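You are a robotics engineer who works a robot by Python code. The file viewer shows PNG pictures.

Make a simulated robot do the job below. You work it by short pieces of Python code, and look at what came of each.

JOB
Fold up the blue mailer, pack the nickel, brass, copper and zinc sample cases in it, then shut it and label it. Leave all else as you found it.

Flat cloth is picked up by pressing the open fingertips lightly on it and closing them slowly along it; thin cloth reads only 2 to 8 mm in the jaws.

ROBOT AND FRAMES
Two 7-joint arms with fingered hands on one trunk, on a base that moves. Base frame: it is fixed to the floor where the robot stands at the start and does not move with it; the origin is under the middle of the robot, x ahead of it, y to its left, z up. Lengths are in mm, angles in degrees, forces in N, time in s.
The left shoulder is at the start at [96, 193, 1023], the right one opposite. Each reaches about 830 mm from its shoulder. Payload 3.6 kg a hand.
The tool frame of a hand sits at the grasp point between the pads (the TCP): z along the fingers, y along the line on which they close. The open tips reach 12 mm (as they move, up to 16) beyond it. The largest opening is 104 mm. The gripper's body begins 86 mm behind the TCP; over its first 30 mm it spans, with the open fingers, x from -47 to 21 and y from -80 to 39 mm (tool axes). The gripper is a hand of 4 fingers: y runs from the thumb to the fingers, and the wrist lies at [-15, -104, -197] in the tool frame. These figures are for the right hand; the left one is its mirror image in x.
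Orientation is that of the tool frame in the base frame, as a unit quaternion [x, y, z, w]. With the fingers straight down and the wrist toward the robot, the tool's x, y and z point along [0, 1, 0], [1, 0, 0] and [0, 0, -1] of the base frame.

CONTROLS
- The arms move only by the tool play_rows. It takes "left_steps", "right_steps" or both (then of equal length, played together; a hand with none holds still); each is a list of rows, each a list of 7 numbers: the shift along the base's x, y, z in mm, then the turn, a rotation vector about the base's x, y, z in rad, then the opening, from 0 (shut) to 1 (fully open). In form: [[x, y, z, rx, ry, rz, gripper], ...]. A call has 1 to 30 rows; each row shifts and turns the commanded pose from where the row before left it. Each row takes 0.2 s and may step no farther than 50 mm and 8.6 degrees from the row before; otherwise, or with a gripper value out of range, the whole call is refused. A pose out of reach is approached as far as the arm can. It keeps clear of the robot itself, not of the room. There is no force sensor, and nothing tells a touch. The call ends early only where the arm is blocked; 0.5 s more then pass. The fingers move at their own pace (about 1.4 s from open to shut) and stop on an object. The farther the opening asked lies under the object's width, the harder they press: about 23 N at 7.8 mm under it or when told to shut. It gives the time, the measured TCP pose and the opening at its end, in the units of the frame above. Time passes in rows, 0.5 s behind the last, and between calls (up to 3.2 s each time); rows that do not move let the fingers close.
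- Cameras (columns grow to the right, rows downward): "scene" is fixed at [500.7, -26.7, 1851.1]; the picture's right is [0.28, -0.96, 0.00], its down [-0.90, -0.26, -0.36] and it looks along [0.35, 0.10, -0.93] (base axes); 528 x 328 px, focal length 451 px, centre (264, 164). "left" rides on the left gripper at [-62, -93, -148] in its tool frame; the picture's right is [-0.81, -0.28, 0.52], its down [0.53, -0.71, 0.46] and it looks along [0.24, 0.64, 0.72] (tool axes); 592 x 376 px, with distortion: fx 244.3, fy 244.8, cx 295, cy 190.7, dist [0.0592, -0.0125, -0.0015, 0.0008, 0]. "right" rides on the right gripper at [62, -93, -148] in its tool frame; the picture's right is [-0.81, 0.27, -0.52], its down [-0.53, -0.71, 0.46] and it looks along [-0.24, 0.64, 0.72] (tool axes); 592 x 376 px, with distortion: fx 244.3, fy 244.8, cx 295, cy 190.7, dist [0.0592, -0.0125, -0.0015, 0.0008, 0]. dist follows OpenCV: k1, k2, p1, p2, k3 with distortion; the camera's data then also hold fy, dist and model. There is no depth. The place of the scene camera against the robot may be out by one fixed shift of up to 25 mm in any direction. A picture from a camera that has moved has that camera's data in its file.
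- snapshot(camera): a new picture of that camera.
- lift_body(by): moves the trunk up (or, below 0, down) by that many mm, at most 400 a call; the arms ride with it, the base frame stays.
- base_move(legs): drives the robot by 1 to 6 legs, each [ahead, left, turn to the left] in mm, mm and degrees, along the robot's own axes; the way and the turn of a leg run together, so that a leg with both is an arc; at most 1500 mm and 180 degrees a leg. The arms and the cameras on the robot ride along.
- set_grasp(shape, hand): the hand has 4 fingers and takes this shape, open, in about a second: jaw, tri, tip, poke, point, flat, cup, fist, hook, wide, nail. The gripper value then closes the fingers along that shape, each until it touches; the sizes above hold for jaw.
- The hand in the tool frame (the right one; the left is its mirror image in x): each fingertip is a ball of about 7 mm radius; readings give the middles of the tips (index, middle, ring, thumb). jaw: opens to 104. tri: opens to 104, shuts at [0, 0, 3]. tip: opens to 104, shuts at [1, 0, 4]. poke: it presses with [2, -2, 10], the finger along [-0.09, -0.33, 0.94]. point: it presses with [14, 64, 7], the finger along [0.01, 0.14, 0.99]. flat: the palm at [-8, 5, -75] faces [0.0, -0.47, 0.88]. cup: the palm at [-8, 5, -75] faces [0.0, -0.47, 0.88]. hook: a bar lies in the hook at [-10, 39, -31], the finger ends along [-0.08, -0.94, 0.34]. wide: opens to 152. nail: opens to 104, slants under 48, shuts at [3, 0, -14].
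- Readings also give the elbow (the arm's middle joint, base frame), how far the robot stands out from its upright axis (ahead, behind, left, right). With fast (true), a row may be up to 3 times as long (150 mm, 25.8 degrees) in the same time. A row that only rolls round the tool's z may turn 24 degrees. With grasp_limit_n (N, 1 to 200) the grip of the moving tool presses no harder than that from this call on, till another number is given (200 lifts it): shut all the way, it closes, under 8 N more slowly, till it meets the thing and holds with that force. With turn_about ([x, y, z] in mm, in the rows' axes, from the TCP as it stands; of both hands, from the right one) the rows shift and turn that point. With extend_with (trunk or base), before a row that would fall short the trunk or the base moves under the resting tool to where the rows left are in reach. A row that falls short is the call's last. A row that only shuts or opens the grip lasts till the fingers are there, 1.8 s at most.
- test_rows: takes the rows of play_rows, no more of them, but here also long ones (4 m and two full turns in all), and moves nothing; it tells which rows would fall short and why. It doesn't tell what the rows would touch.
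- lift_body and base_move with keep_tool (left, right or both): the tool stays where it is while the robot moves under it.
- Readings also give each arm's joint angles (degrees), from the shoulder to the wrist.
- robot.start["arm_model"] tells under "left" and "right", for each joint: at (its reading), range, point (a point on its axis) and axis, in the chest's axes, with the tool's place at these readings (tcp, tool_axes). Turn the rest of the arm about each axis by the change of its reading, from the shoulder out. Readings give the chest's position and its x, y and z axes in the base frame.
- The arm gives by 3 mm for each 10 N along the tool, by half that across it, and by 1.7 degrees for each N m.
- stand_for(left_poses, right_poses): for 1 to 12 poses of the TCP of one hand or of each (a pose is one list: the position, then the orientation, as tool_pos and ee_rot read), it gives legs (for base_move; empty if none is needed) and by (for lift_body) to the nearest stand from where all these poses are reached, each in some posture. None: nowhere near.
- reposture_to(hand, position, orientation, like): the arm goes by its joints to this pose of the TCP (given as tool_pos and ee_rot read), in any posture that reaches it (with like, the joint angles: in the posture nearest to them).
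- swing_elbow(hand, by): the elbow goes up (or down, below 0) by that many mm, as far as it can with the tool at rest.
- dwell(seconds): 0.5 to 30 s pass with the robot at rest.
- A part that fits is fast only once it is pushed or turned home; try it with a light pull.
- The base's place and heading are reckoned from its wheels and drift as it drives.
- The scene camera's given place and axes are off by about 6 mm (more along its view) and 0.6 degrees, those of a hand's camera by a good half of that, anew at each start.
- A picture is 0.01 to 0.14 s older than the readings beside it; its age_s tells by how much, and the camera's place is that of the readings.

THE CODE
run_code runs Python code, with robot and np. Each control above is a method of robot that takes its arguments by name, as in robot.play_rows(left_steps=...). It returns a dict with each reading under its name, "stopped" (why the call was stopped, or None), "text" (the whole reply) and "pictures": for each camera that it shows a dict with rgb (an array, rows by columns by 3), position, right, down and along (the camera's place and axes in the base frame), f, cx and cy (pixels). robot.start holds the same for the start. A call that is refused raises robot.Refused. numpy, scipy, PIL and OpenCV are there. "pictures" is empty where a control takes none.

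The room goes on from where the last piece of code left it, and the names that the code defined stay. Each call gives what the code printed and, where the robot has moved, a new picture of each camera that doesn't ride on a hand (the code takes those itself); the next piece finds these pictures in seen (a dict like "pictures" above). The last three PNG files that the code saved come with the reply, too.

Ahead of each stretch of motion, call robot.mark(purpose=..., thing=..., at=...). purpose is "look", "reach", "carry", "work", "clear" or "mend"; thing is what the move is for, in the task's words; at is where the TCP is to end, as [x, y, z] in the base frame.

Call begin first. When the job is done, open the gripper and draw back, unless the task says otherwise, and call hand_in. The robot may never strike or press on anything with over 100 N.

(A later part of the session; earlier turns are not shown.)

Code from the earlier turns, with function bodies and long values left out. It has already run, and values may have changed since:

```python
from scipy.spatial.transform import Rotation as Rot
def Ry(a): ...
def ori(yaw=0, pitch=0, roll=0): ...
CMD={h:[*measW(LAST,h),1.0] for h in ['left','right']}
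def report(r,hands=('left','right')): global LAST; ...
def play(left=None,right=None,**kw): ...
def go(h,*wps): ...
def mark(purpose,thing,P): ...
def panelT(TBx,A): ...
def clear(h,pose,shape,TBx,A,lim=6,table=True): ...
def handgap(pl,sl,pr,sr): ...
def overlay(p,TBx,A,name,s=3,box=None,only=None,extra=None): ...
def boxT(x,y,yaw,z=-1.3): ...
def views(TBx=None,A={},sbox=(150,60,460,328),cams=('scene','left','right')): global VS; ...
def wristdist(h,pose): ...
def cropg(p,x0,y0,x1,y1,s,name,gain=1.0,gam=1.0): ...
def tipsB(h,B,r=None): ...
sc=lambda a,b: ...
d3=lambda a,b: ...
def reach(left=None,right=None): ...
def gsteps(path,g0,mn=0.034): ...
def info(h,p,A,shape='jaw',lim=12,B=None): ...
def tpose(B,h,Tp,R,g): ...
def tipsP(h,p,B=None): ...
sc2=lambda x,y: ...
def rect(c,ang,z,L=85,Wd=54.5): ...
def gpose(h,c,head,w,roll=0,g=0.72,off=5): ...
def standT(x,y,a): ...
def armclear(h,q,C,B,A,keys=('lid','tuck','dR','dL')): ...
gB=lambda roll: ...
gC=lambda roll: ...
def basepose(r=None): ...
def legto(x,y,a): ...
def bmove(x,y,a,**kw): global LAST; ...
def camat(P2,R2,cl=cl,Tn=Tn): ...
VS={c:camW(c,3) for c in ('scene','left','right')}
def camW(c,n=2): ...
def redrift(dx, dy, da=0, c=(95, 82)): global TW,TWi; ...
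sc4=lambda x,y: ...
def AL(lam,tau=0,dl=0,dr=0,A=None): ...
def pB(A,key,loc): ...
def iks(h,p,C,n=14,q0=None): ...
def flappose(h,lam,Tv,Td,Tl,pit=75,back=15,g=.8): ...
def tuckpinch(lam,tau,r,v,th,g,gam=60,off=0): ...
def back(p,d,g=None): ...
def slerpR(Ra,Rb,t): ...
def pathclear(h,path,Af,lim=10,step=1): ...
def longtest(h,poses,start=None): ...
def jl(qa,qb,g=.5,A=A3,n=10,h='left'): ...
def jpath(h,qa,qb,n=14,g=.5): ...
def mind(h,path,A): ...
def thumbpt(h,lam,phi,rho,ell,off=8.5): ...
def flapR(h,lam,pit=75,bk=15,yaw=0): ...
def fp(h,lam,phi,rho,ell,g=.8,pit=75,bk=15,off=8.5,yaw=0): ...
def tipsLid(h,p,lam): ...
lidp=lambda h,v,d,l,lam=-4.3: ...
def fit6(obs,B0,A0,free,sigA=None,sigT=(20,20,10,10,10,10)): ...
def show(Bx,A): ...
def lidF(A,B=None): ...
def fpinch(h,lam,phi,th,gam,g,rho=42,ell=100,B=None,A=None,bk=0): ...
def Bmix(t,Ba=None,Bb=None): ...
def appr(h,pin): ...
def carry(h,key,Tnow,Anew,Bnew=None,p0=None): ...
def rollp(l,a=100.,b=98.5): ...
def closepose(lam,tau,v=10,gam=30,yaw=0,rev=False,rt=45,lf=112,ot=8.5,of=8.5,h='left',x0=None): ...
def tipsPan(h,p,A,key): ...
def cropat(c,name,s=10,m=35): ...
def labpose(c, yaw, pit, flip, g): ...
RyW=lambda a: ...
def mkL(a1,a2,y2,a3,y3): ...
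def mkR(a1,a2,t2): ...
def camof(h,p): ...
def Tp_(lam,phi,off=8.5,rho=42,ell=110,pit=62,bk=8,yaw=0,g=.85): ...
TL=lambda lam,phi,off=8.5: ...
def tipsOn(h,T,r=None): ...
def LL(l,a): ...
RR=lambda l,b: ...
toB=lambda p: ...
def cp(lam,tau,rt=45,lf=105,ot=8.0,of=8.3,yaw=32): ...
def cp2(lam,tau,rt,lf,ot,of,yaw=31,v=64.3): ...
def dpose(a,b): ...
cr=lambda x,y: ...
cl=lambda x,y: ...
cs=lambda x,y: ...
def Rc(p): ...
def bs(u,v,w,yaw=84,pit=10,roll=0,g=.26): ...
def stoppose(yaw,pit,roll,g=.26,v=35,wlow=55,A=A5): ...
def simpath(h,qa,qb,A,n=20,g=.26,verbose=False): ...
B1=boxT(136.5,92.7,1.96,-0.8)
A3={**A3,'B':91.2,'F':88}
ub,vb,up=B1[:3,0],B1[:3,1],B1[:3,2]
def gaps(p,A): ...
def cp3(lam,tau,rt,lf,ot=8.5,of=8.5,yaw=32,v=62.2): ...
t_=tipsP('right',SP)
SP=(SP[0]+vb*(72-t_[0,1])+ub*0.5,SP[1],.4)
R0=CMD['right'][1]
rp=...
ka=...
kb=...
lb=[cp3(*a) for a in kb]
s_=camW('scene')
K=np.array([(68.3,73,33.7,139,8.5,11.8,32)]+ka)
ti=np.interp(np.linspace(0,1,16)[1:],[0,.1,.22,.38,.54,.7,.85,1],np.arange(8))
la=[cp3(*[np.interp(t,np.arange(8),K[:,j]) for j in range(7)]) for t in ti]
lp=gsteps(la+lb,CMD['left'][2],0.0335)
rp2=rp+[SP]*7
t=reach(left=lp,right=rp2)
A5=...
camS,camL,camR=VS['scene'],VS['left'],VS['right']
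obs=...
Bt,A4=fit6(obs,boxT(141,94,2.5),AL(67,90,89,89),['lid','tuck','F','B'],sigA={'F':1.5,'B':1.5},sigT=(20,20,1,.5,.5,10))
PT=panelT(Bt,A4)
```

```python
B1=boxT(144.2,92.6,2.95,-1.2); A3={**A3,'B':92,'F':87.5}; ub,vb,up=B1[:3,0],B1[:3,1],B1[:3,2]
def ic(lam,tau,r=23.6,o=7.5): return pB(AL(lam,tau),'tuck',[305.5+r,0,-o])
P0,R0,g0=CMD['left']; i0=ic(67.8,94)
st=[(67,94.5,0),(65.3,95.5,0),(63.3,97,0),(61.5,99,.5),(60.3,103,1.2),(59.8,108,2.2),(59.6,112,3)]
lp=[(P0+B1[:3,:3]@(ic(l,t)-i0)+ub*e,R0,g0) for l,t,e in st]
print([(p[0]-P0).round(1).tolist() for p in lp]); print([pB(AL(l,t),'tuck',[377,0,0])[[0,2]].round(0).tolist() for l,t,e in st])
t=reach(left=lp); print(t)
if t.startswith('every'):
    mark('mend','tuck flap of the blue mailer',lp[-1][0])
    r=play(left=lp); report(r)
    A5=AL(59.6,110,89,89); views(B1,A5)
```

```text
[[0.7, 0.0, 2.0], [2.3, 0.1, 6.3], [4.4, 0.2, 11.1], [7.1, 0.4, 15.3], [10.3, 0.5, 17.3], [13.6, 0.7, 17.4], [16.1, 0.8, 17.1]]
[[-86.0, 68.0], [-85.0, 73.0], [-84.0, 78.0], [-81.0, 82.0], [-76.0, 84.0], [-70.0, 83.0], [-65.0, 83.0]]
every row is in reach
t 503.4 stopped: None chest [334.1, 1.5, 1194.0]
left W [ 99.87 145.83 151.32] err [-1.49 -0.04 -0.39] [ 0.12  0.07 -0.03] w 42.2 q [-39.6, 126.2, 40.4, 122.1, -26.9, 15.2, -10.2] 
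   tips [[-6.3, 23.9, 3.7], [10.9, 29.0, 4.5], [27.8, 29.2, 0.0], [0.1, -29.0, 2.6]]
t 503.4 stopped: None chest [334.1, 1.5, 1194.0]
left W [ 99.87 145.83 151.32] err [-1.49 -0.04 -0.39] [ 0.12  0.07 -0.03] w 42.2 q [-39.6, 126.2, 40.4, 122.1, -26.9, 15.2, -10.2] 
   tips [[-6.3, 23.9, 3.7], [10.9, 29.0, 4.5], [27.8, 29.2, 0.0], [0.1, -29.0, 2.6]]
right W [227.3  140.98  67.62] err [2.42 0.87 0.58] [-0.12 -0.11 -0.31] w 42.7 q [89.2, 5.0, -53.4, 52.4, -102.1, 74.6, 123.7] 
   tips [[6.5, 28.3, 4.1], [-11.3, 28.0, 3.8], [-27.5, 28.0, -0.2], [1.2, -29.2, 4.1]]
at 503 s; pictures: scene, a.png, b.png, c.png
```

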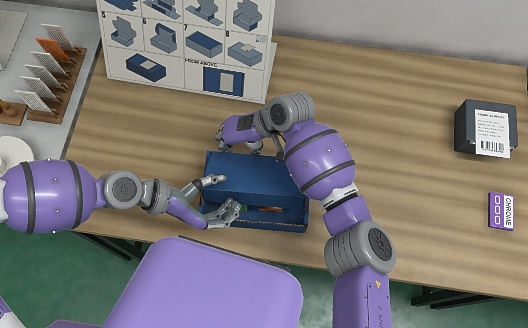

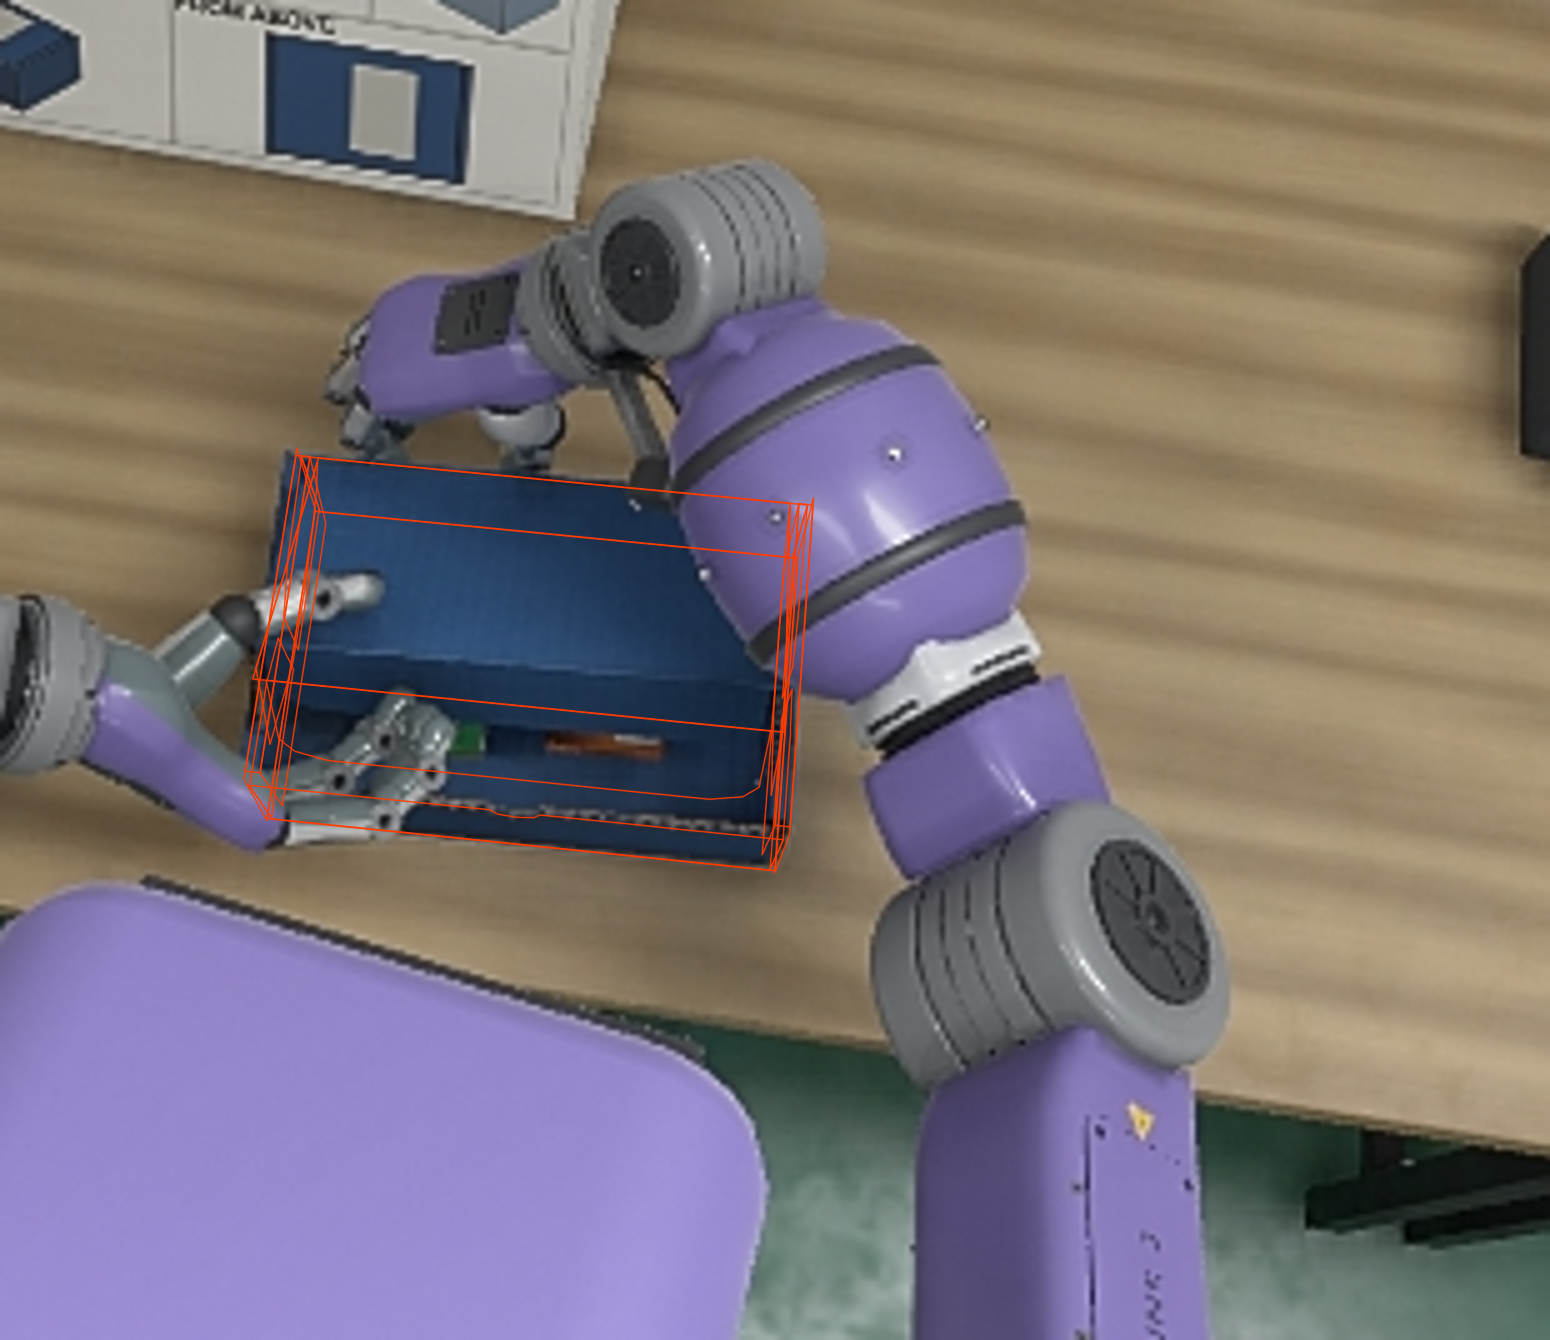

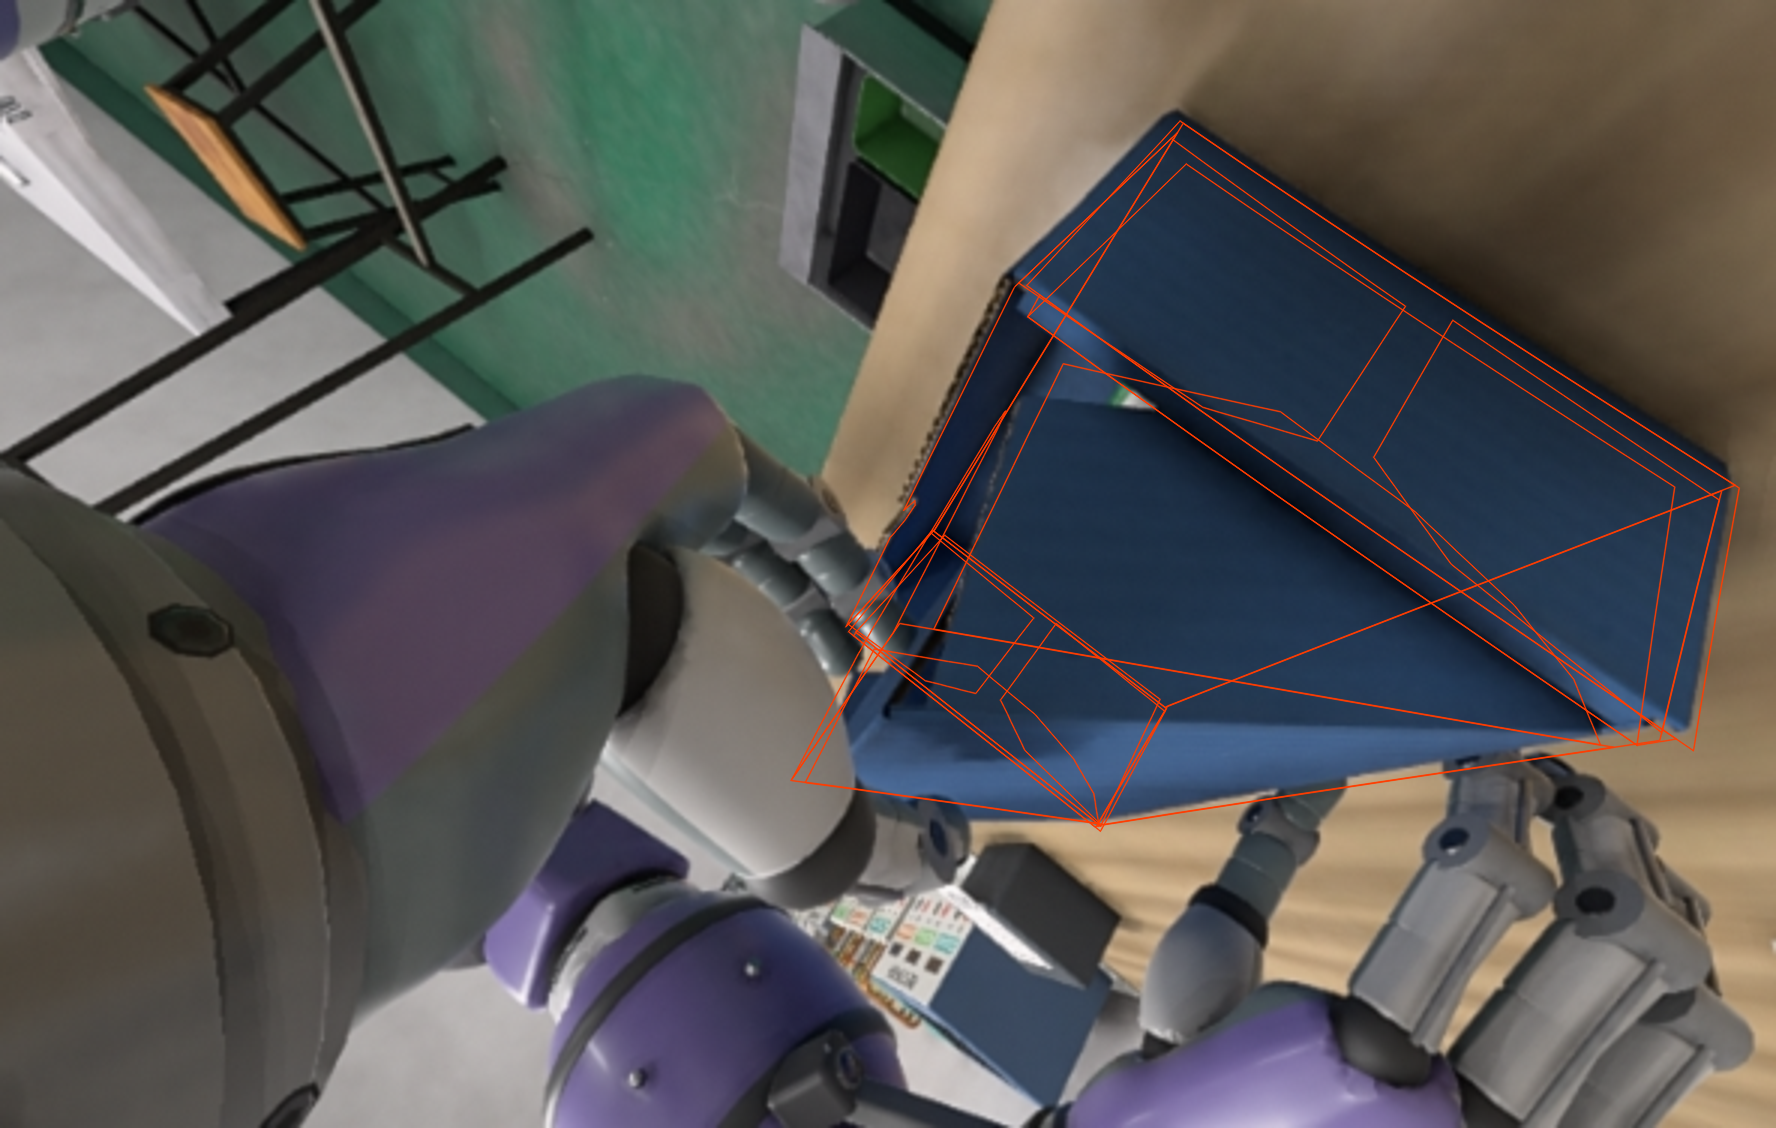

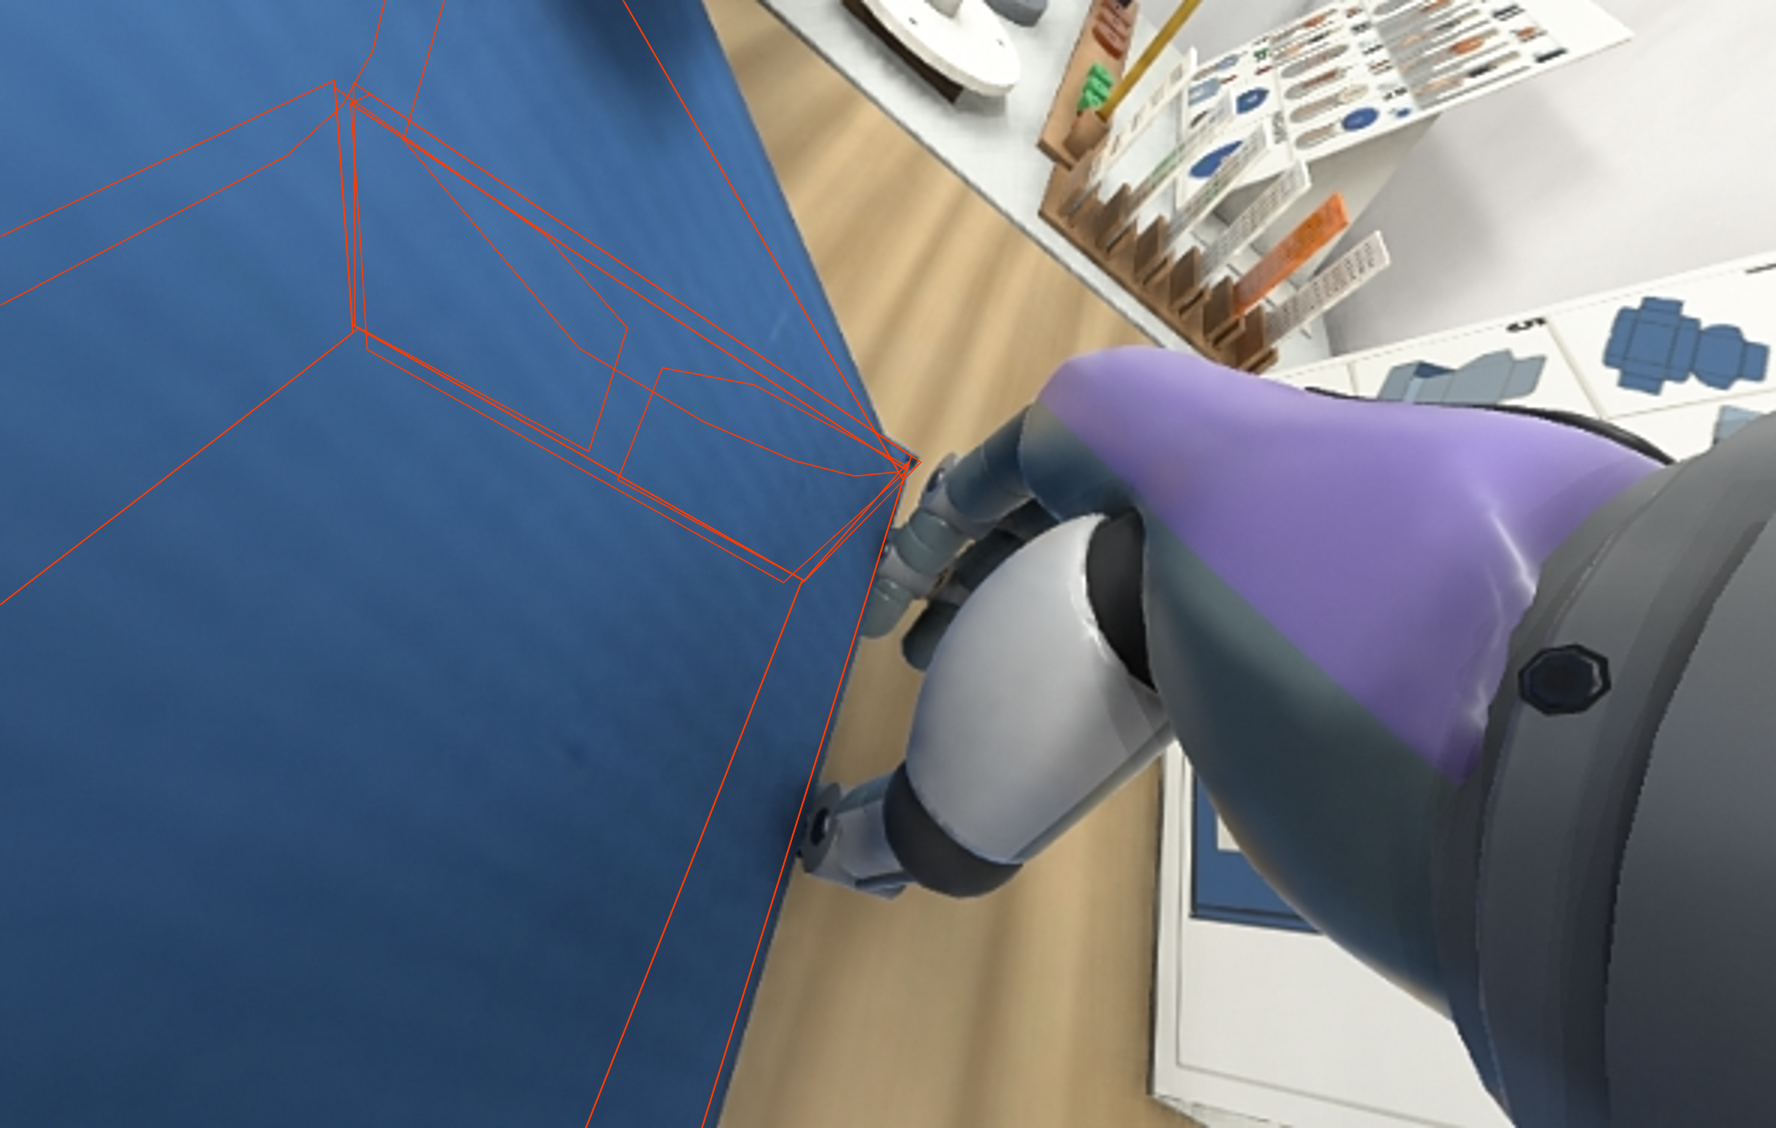

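```python
camS,camL,camR=VS['scene'],VS['left'],VS['right']
obs=[(camR,'oL',[77.5,196.5,-1.5],d3(920,459)),
(camL,'tuck',[305.5,103,0],d3(888,714)),(camL,'F',[-154.7,116.5,0],d3(1010,276)),(camL,'base',[-77.5,120.5,-1.5],d3(1178,109)),(camL,'dL',[299,108.5,0],d3(917,713)),(camL,'dL',[274.5,176,0],d3(1020,398)),(camL,'base',[77.5,120.5,-1.5],d3(1729,470)),(camL,'oL',[77.5,196.5,-1.5],d3(1690,730)),(camL,'oR',[77.5,-196.5,0],d3(1098,818)),
(camS,'oL',[77.5,196.5,-1.5],sc(287,450)),(camS,'lid',[305.5,-108.5,-1.5],sc(778,688)),(camS,'tuck',[377,-83,0],sc(700,740)),(camS,'base',[-79,-120.5,0],sc(772,866))]
Bt,A4=fit6(obs,B1,AL(53,130,89,89),['lid','tuck','F','B'],sigA={'F':1.5,'B':1.5},sigT=(20,20,1,.5,.5,10))
print(Bt.round(3)); print('tip',pB(A4,'tuck',[377,0,0]).round(1),'rim',pB(A4,'F',[-154.7,0,0]).round(1))
PT=panelT(Bt,A4)
print('on lid',(tipsOn('left',PT['lid'])-[155,0,0]).round(1)[3]); print('on tuck',(tipsOn('left',PT['tuck'])-[305.5,0,0]).round(1)[:3]); print(tipsB('right',Bt).round(1))
overlay(camS,Bt,A4,'a.png',s=10,box=(190,130,330,250)); overlay(camL,Bt,A4,'b.png',s=3); cropg(camS,190,130,330,250,10,'c.png',1.6,.8)
```

```text
d [-2.7 -0.4 -0.3 -0.5  0.4 -0.1] {'lid': 49.4, 'tuck': 129.3, 'F': 87.4, 'B': 93.1} lam 52.5 res [-3.3, -0.7, -2.2, 0.8, -0.3, 0.5, 1.2, -0.2, 2.5, -0.9, 0.2, 0.6, 0.9, -0.9, 0.1, 0.4, -1.3, 2.9, 1.2, 1.0, 1.6, 2.4, 2.7, 0.1, 1.2, 2.7]
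 base corners [[70.0, -30.6, 0.2], [224.8, -23.0, -0.9], [213.0, 214.7, -3.1], [58.2, 207.1, -2.0]]
[[  1.    -0.05   0.01 141.49]
 [  0.05   1.     0.01  92.05]
 [ -0.01  -0.01   1.    -1.47]
 [  0.     0.     0.     1.  ]]
tip [-43.8   0.   97.6] rim [-81.    0.   77.1]
on lid [129.3  62.8 -17.9]
on tuck [[ 36.4  47.   -7.3]
 [ 27.1  34.2 -15.9]
 [ 13.4  27.2 -24.2]]
[[ 83.   72.7  66.2]
 [100.7  71.2  66.6]
 [116.9  70.2  70.8]
 [ 84.6  15.   65.8]]
at 503 s; pictures: a.png, b.png, c.png
```

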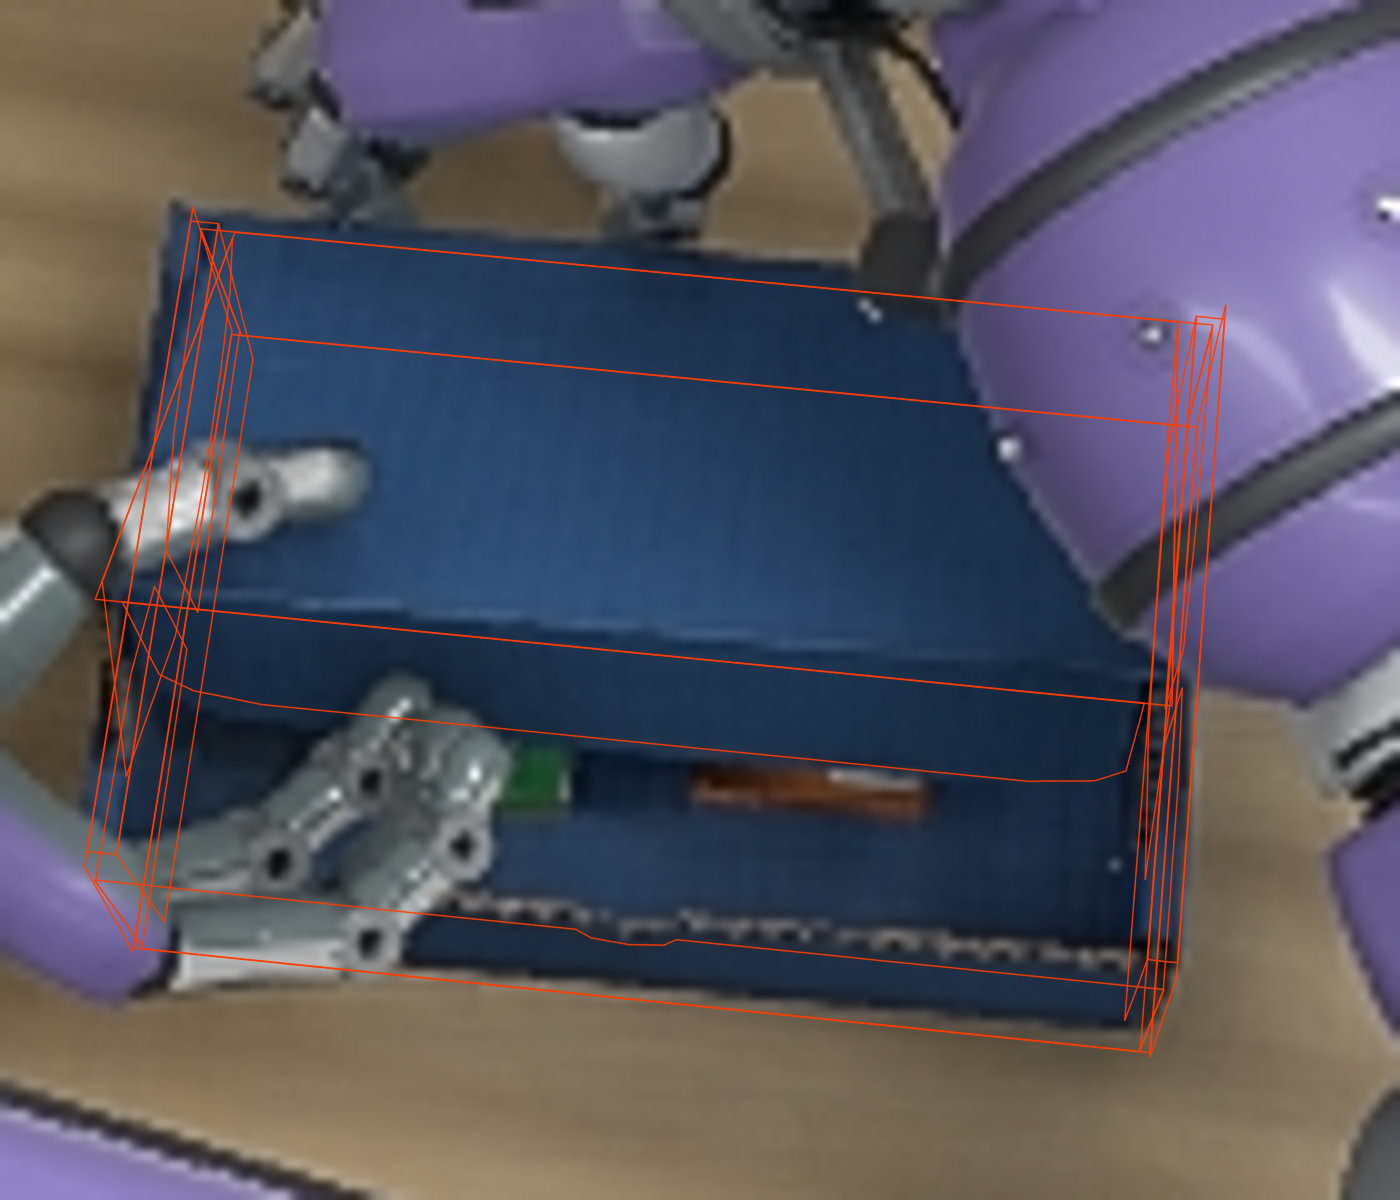

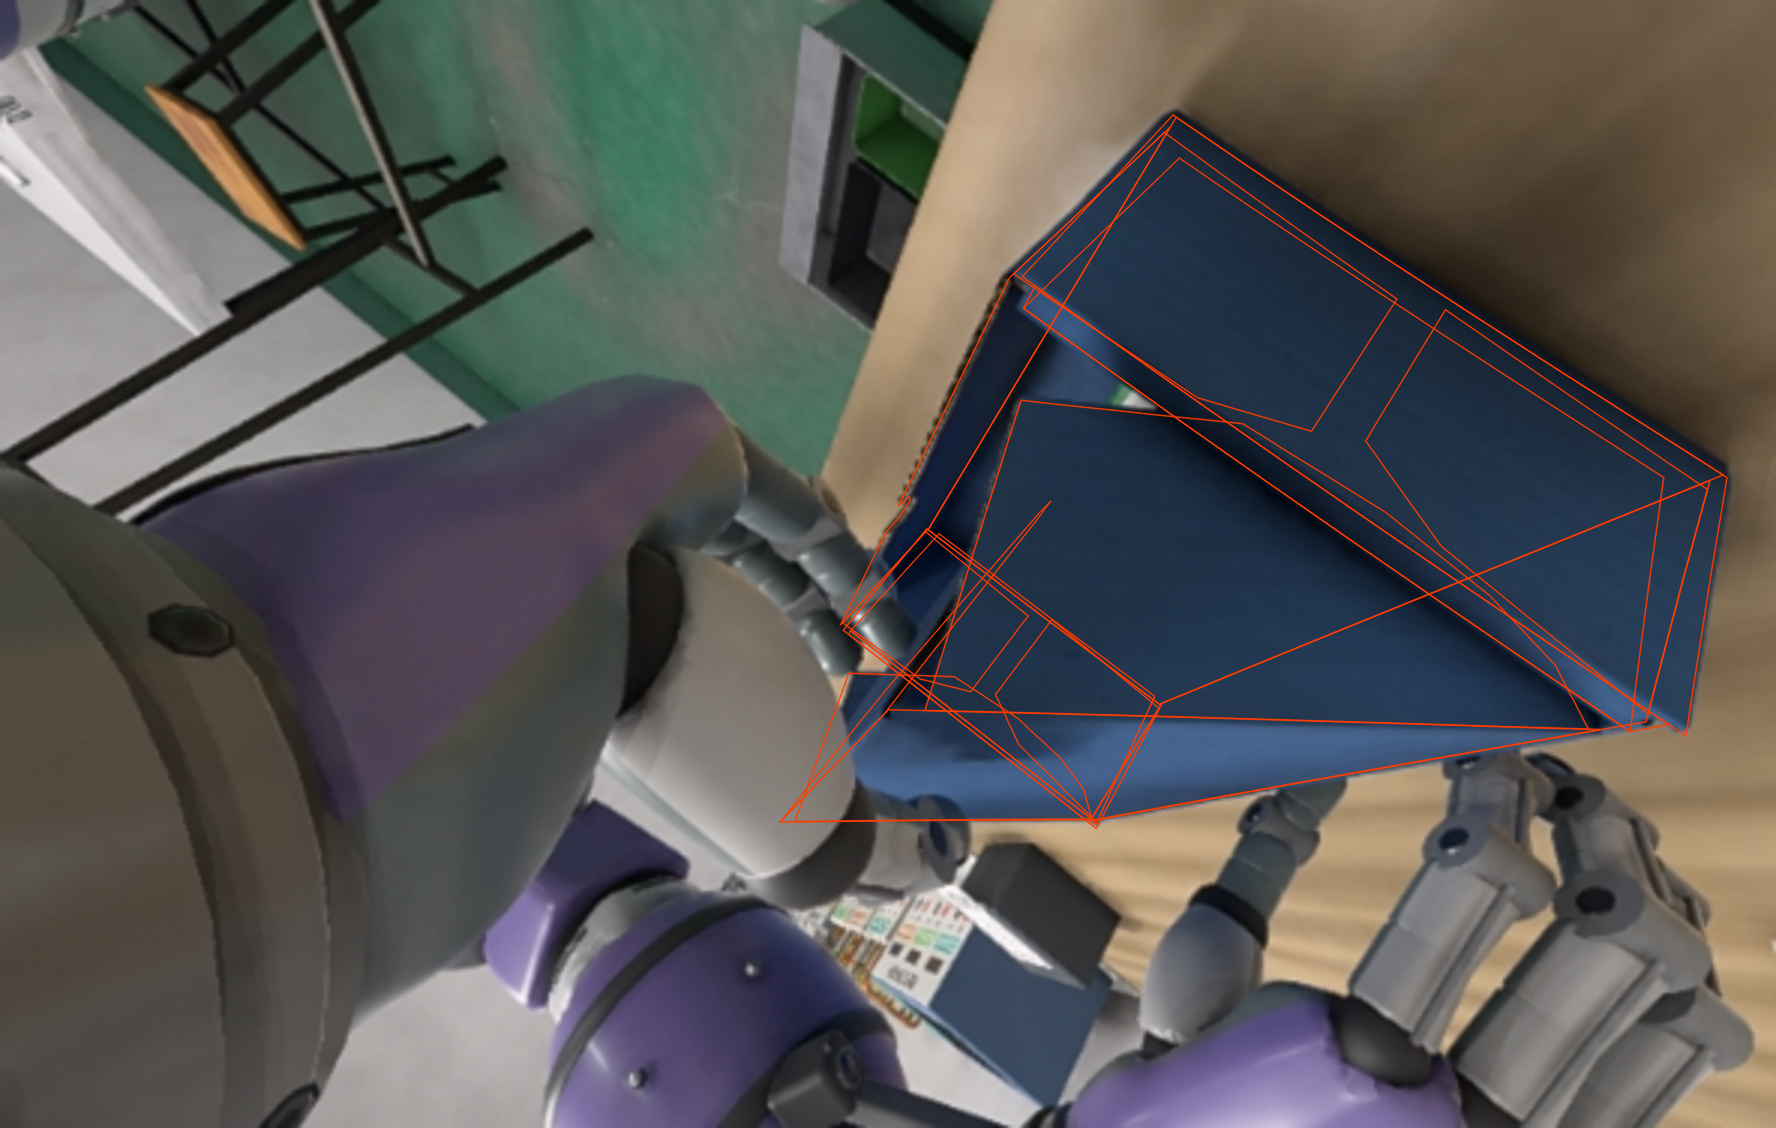

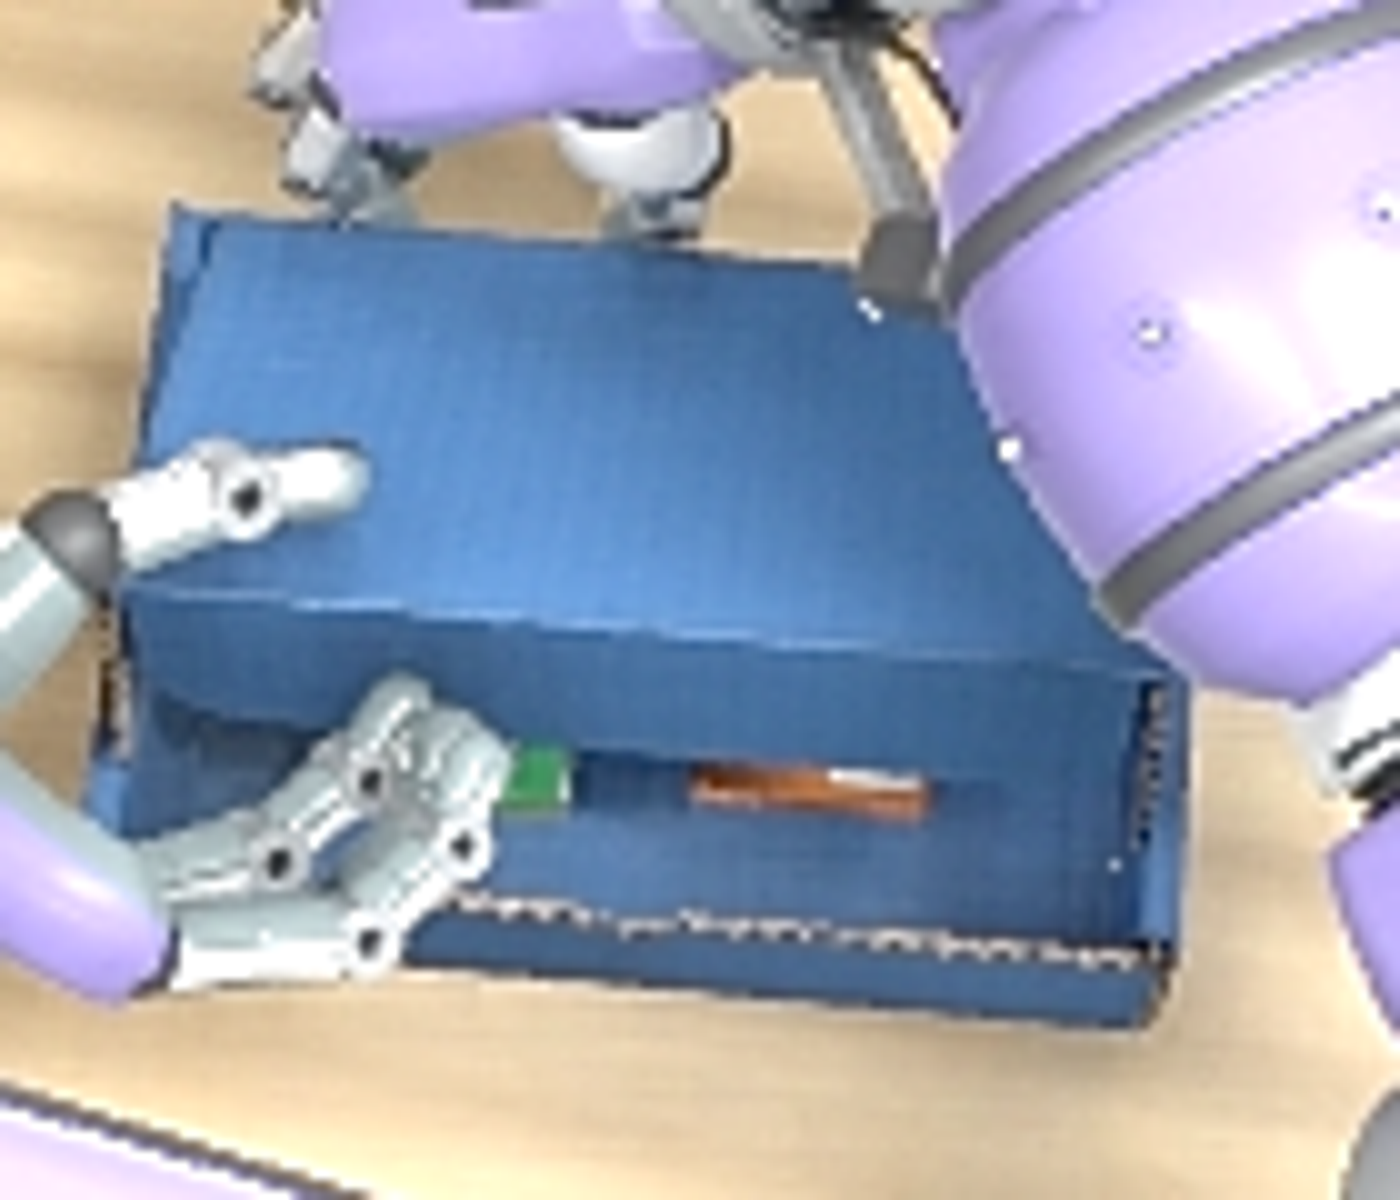

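```python
B1=boxT(142.0,92.1,2.85,-1.3); A3={**A3,'B':92.8,'F':87.5}; ub,vb,up=B1[:3,0],B1[:3,1],B1[:3,2]
P0,R0,g0=CMD['left']; Rb0=B1[:3,:3].T@R0; T0=tipsP('left',CMD['left']); print(T0.round(1),tipsB('left',B1).round(1))
def thl(lam,l=129,v=63,o=8.5): return pB(AL(lam),'lid',[155+l,v,-o])
def hp(lam,dth,g,o=8.5,l=129): return tpose(B1,'left',thl(lam,l,63,o),Ry(-dth)@Rb0,g)
for lam,dth,g,o in [(52.5,0,g0,17.5),(56,1,g0,13),(60,2,g0,9.5),(64,3,g0,8.5),(68,3,g0,8.5),(68,6,g0,8.5),(70,0,.5,8.5),(72,-6,.65,8.5),(76,-12,.8,8.5),(84,-16,.85,8.5),(91.7,-18,.85,8.5),(91.7,-30,.7,8.5)]:
    p=hp(lam,dth,g,o); t=tipsP('left',p)[0]
    # tuck angle that the index allows
    f=lambda tau:tipsPan('left',p,AL(lam,tau),'tuck')[0][2]+7
    tau=next((x for x in np.arange(80,150,1.) if f(x)<=0),None); tau=max(tau or 0,88 if lam>85 else 100)
    A=AL(lam,tau,89,89); print(lam,dth,g,'idx',t.round(0),'tau',tau,'r',tipsPan('left',p,A,'tuck')[0][0],'tip',pB(A,'tuck',[377,0,0])[[0,2]].round(0),info('left',p,A))
```

```text
[[-52.8  46.5 130.6]
 [-58.6  36.2 142.6]
 [-67.3  29.1 155.3]
 [-17.3  63.5 169.1]] [[-51.7  48.2 132.2]
 [-60.5  35.5 141.4]
 [-69.1  28.6 155. ]
 [-17.5  64.3 169.7]]
52.5 0 0.40384076360323107 idx [-54.  46. 131.] tau 126.0 r 38 tip [-48.  98.] P[101. 145. 152.] g0.40 wr[ 36. 312. 285.] wd342 {'lid': (6.5, 'thball', 'out'), 'tuck': (-1.8, 'index3', 'out')} {}
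56 1 0.40384076360323107 idx [-61.  46. 121.] tau 120.0 r 41 tip [-56.  90.] P[ 93. 145. 143.] g0.40 wr[ 26. 312. 275.] wd336 {'lid': (3.3, 'th3', 'out'), 'tuck': (-1.7, 'index3', 'out'), 'dL': (10.7, 'th1', 'in')} {}
60 2 0.40384076360323107 idx [-67.  46. 110.] tau 115.0 r 43 tip [-63.  81.] P[ 86. 145. 132.] g0.40 wr[ 16. 311. 263.] wd331 {'lid': (-0.2, 'th3', 'out'), 'tuck': (-1.5, 'index3', 'out'), 'dL': (8.5, 'th1', 'in')} {}
64 3 0.40384076360323107 idx [-72.  46. 101.] tau 111.0 r 43 tip [-68.  72.] P[ 81. 144. 123.] g0.40 wr[  9. 311. 253.] wd328 {'lid': (-1.2, 'th3', 'out'), 'tuck': (-1.9, 'index3', 'out'), 'dL': (8.5, 'th1', 'in')} {}
68 3 0.40384076360323107 idx [-76.  46.  93.] tau 107.0 r 41 tip [-72.  63.] P[ 77. 144. 115.] g0.40 wr[  5. 311. 245.] wd328 {'F': (7.3, 'index3', 'out'), 'lid': (-1.2, 'th3', 'out'), 'tuck': (-1.8, 'index3', 'out'), 'dL': (9.7, 'th1', 'in')} {}
68 6 0.40384076360323107 idx [-74.  46.  92.] tau 110.0 r 42 tip [-68.  62.] P[ 78. 144. 114.] g0.40 wr[ -1. 311. 241.] wd324 {'F': (4.6, 'index3', 'out'), 'lid': (-1.2, 'th3', 'out'), 'tuck': (-1.9, 'index3', 'out'), 'dL': (8.8, 'th1', 'in')} {}
70 0 0.5 idx [-87.  42.  85.] tau 100 r 47 tip [-80.  58.] P[ 71. 142. 109.] g0.50 wr[  6. 309. 242.] wd330 {'F': (2.2, 'index3', 'out'), 'lid': (-1.0, 'th3', 'out'), 'tuck': (2.8, 'index3', 'out'), 'dL': (9.6, 'th1', 'in')} {}
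72 -6 0.65 idx [-105.   37.   77.] tau 100 r 51 tip [-79.  53.] P[ 62. 139. 103.] g0.65 wr[ 11. 307. 241.] wd334 {'lid': (-1.2, 'th3', 'out'), 'tuck': (7.1, 'th2', 'in'), 'dL': (10.3, 'th1', 'in')} {}
76 -12 0.8 idx [-125.   31.   68.] tau 100 r 50 tip [-77.  42.] P[ 50. 135.  94.] g0.80 wr[ 14. 304. 236.] wd339 {'lid': (-1.0, 'th3', 'out'), 'tuck': (6.9, 'th2', 'in')} {}
84 -16 0.85 idx [-137.   29.   54.] tau 100 r 35 tip [-71.  22.] P[ 42. 134.  79.] g0.85 wr[ 16. 303. 222.] wd347 {'lid': (-1.0, 'th3', 'out'), 'tuck': (9.4, 'th2', 'in')} {}
91.7 -18 0.85 idx [-141.   29.   39.] tau 88 r 34 tip [-77.   1.] P[ 40. 134.  63.] g0.85 wr[ 19. 303. 207.] wd356 {'F': (10.2, 'th2', 'in'), 'lid': (-1.0, 'th3', 'out'), 'tuck': (11.9, 'th2', 'in')} {}
91.7 -30 0.7 idx [-133.   35.   61.] tau 88 r 12 tip [-77.   1.] P[ 44. 137.  74.] g0.70 wr[ 53. 308. 218.] wd383 {'lid': (-1.0, 'th3', 'out')} {}
at 503 s; pictures: none, as the robot has not moved
```

```python
g0=0.404
st=[(53.2,.7,g0,16.5),(55,2.5,g0,14),(57.5,5,g0,11),(60.5,7.5,g0,9),(63.5,9,g0,8.5),(66,9,g0,8.5),(67.5,4,.44,8.5),(68.7,-4,.51,8.5),(70,-12,.58,8.5),(72,-19,.64,8.5),(74.5,-24,.68,8.5),(76.5,-27,.68,8.5)]
lp=[hp(*s) for s in st]
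for s,p in zip(st,lp):
    lam=s[0]; f=lambda tau:tipsPan('left',p,AL(lam,tau),'tuck')[0][2]+7
    tau=max(next((x for x in np.arange(80,150,1.) if f(x)<=0),0),101); A=AL(lam,tau,89,89)
    print(s,tipsP('left',p)[0].round(0),tau,pB(A,'tuck',[377,0,0])[[0,2]].round(0),clear('left',p,'jaw',B1,A,lim=12).get('F'))
t=longtest('left',lp+[hp(91.7,-30,.68)]).split('\n')[0]; print(t)
if t.startswith('every'):
    mark('work','lid of the blue mailer',lp[-1][0])
    r=play(left=lp); A5=AL(76.5,99,89,89); views(B1,A5)
```

```text
(53.2, 0.7, 0.404, 16.5) [-55.  46. 129.] 125.0 [-49.  96.] None
(55, 2.5, 0.404, 14) [-58.  46. 123.] 123.0 [-52.  92.] None
(57.5, 5, 0.404, 11) [-61.  46. 115.] 121.0 [-55.  87.] None
(60.5, 7.5, 0.404, 9) [-64.  46. 106.] 119.0 [-58.  80.] None
(63.5, 9, 0.404, 8.5) [-67.  46.  99.] 118.0 [-59.  73.] (9.4, 'index2', 'out')
(66, 9, 0.404, 8.5) [-70.  46.  94.] 115.0 [-63.  67.] (4.8, 'index2', 'out')
(67.5, 4, 0.44, 8.5) [-77.  45.  91.] 106.0 [-73.  64.] (5.9, 'index3', 'out')
(68.7, -4, 0.51, 8.5) [-90.  42.  90.] 101 [-79.  62.] (7.9, 'index3', 'out')
(70, -12, 0.58, 8.5) [-102.   39.   91.] 101 [-79.  58.] None
(72, -19, 0.64, 8.5) [-113.   37.   92.] 101 [-78.  53.] None
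(74.5, -24, 0.68, 8.5) [-122.   36.   91.] 101 [-77.  46.] None
(76.5, -27, 0.68, 8.5) [-124.   36.   91.] 101 [-76.  41.] None
every row is in reach
t 506.3 stopped: None chest [333.9, 2.0, 1194.6]
left W [ 52.06 137.28 106.62] err [ 0.64 -0.31  0.55] [ 0.27 -0.24  0.19] w 74.8 q [-47.8, 129.4, 43.7, 115.8, -18.3, 30.5, 0.1] 
   tips [[-6.1, 42.6, 4.1], [11.4, 43.7, 4.7], [27.8, 42.8, 0.0], [0.1, -46.4, 2.9]]
at 507 s; pictures: scene, a.png, b.png, c.png
```

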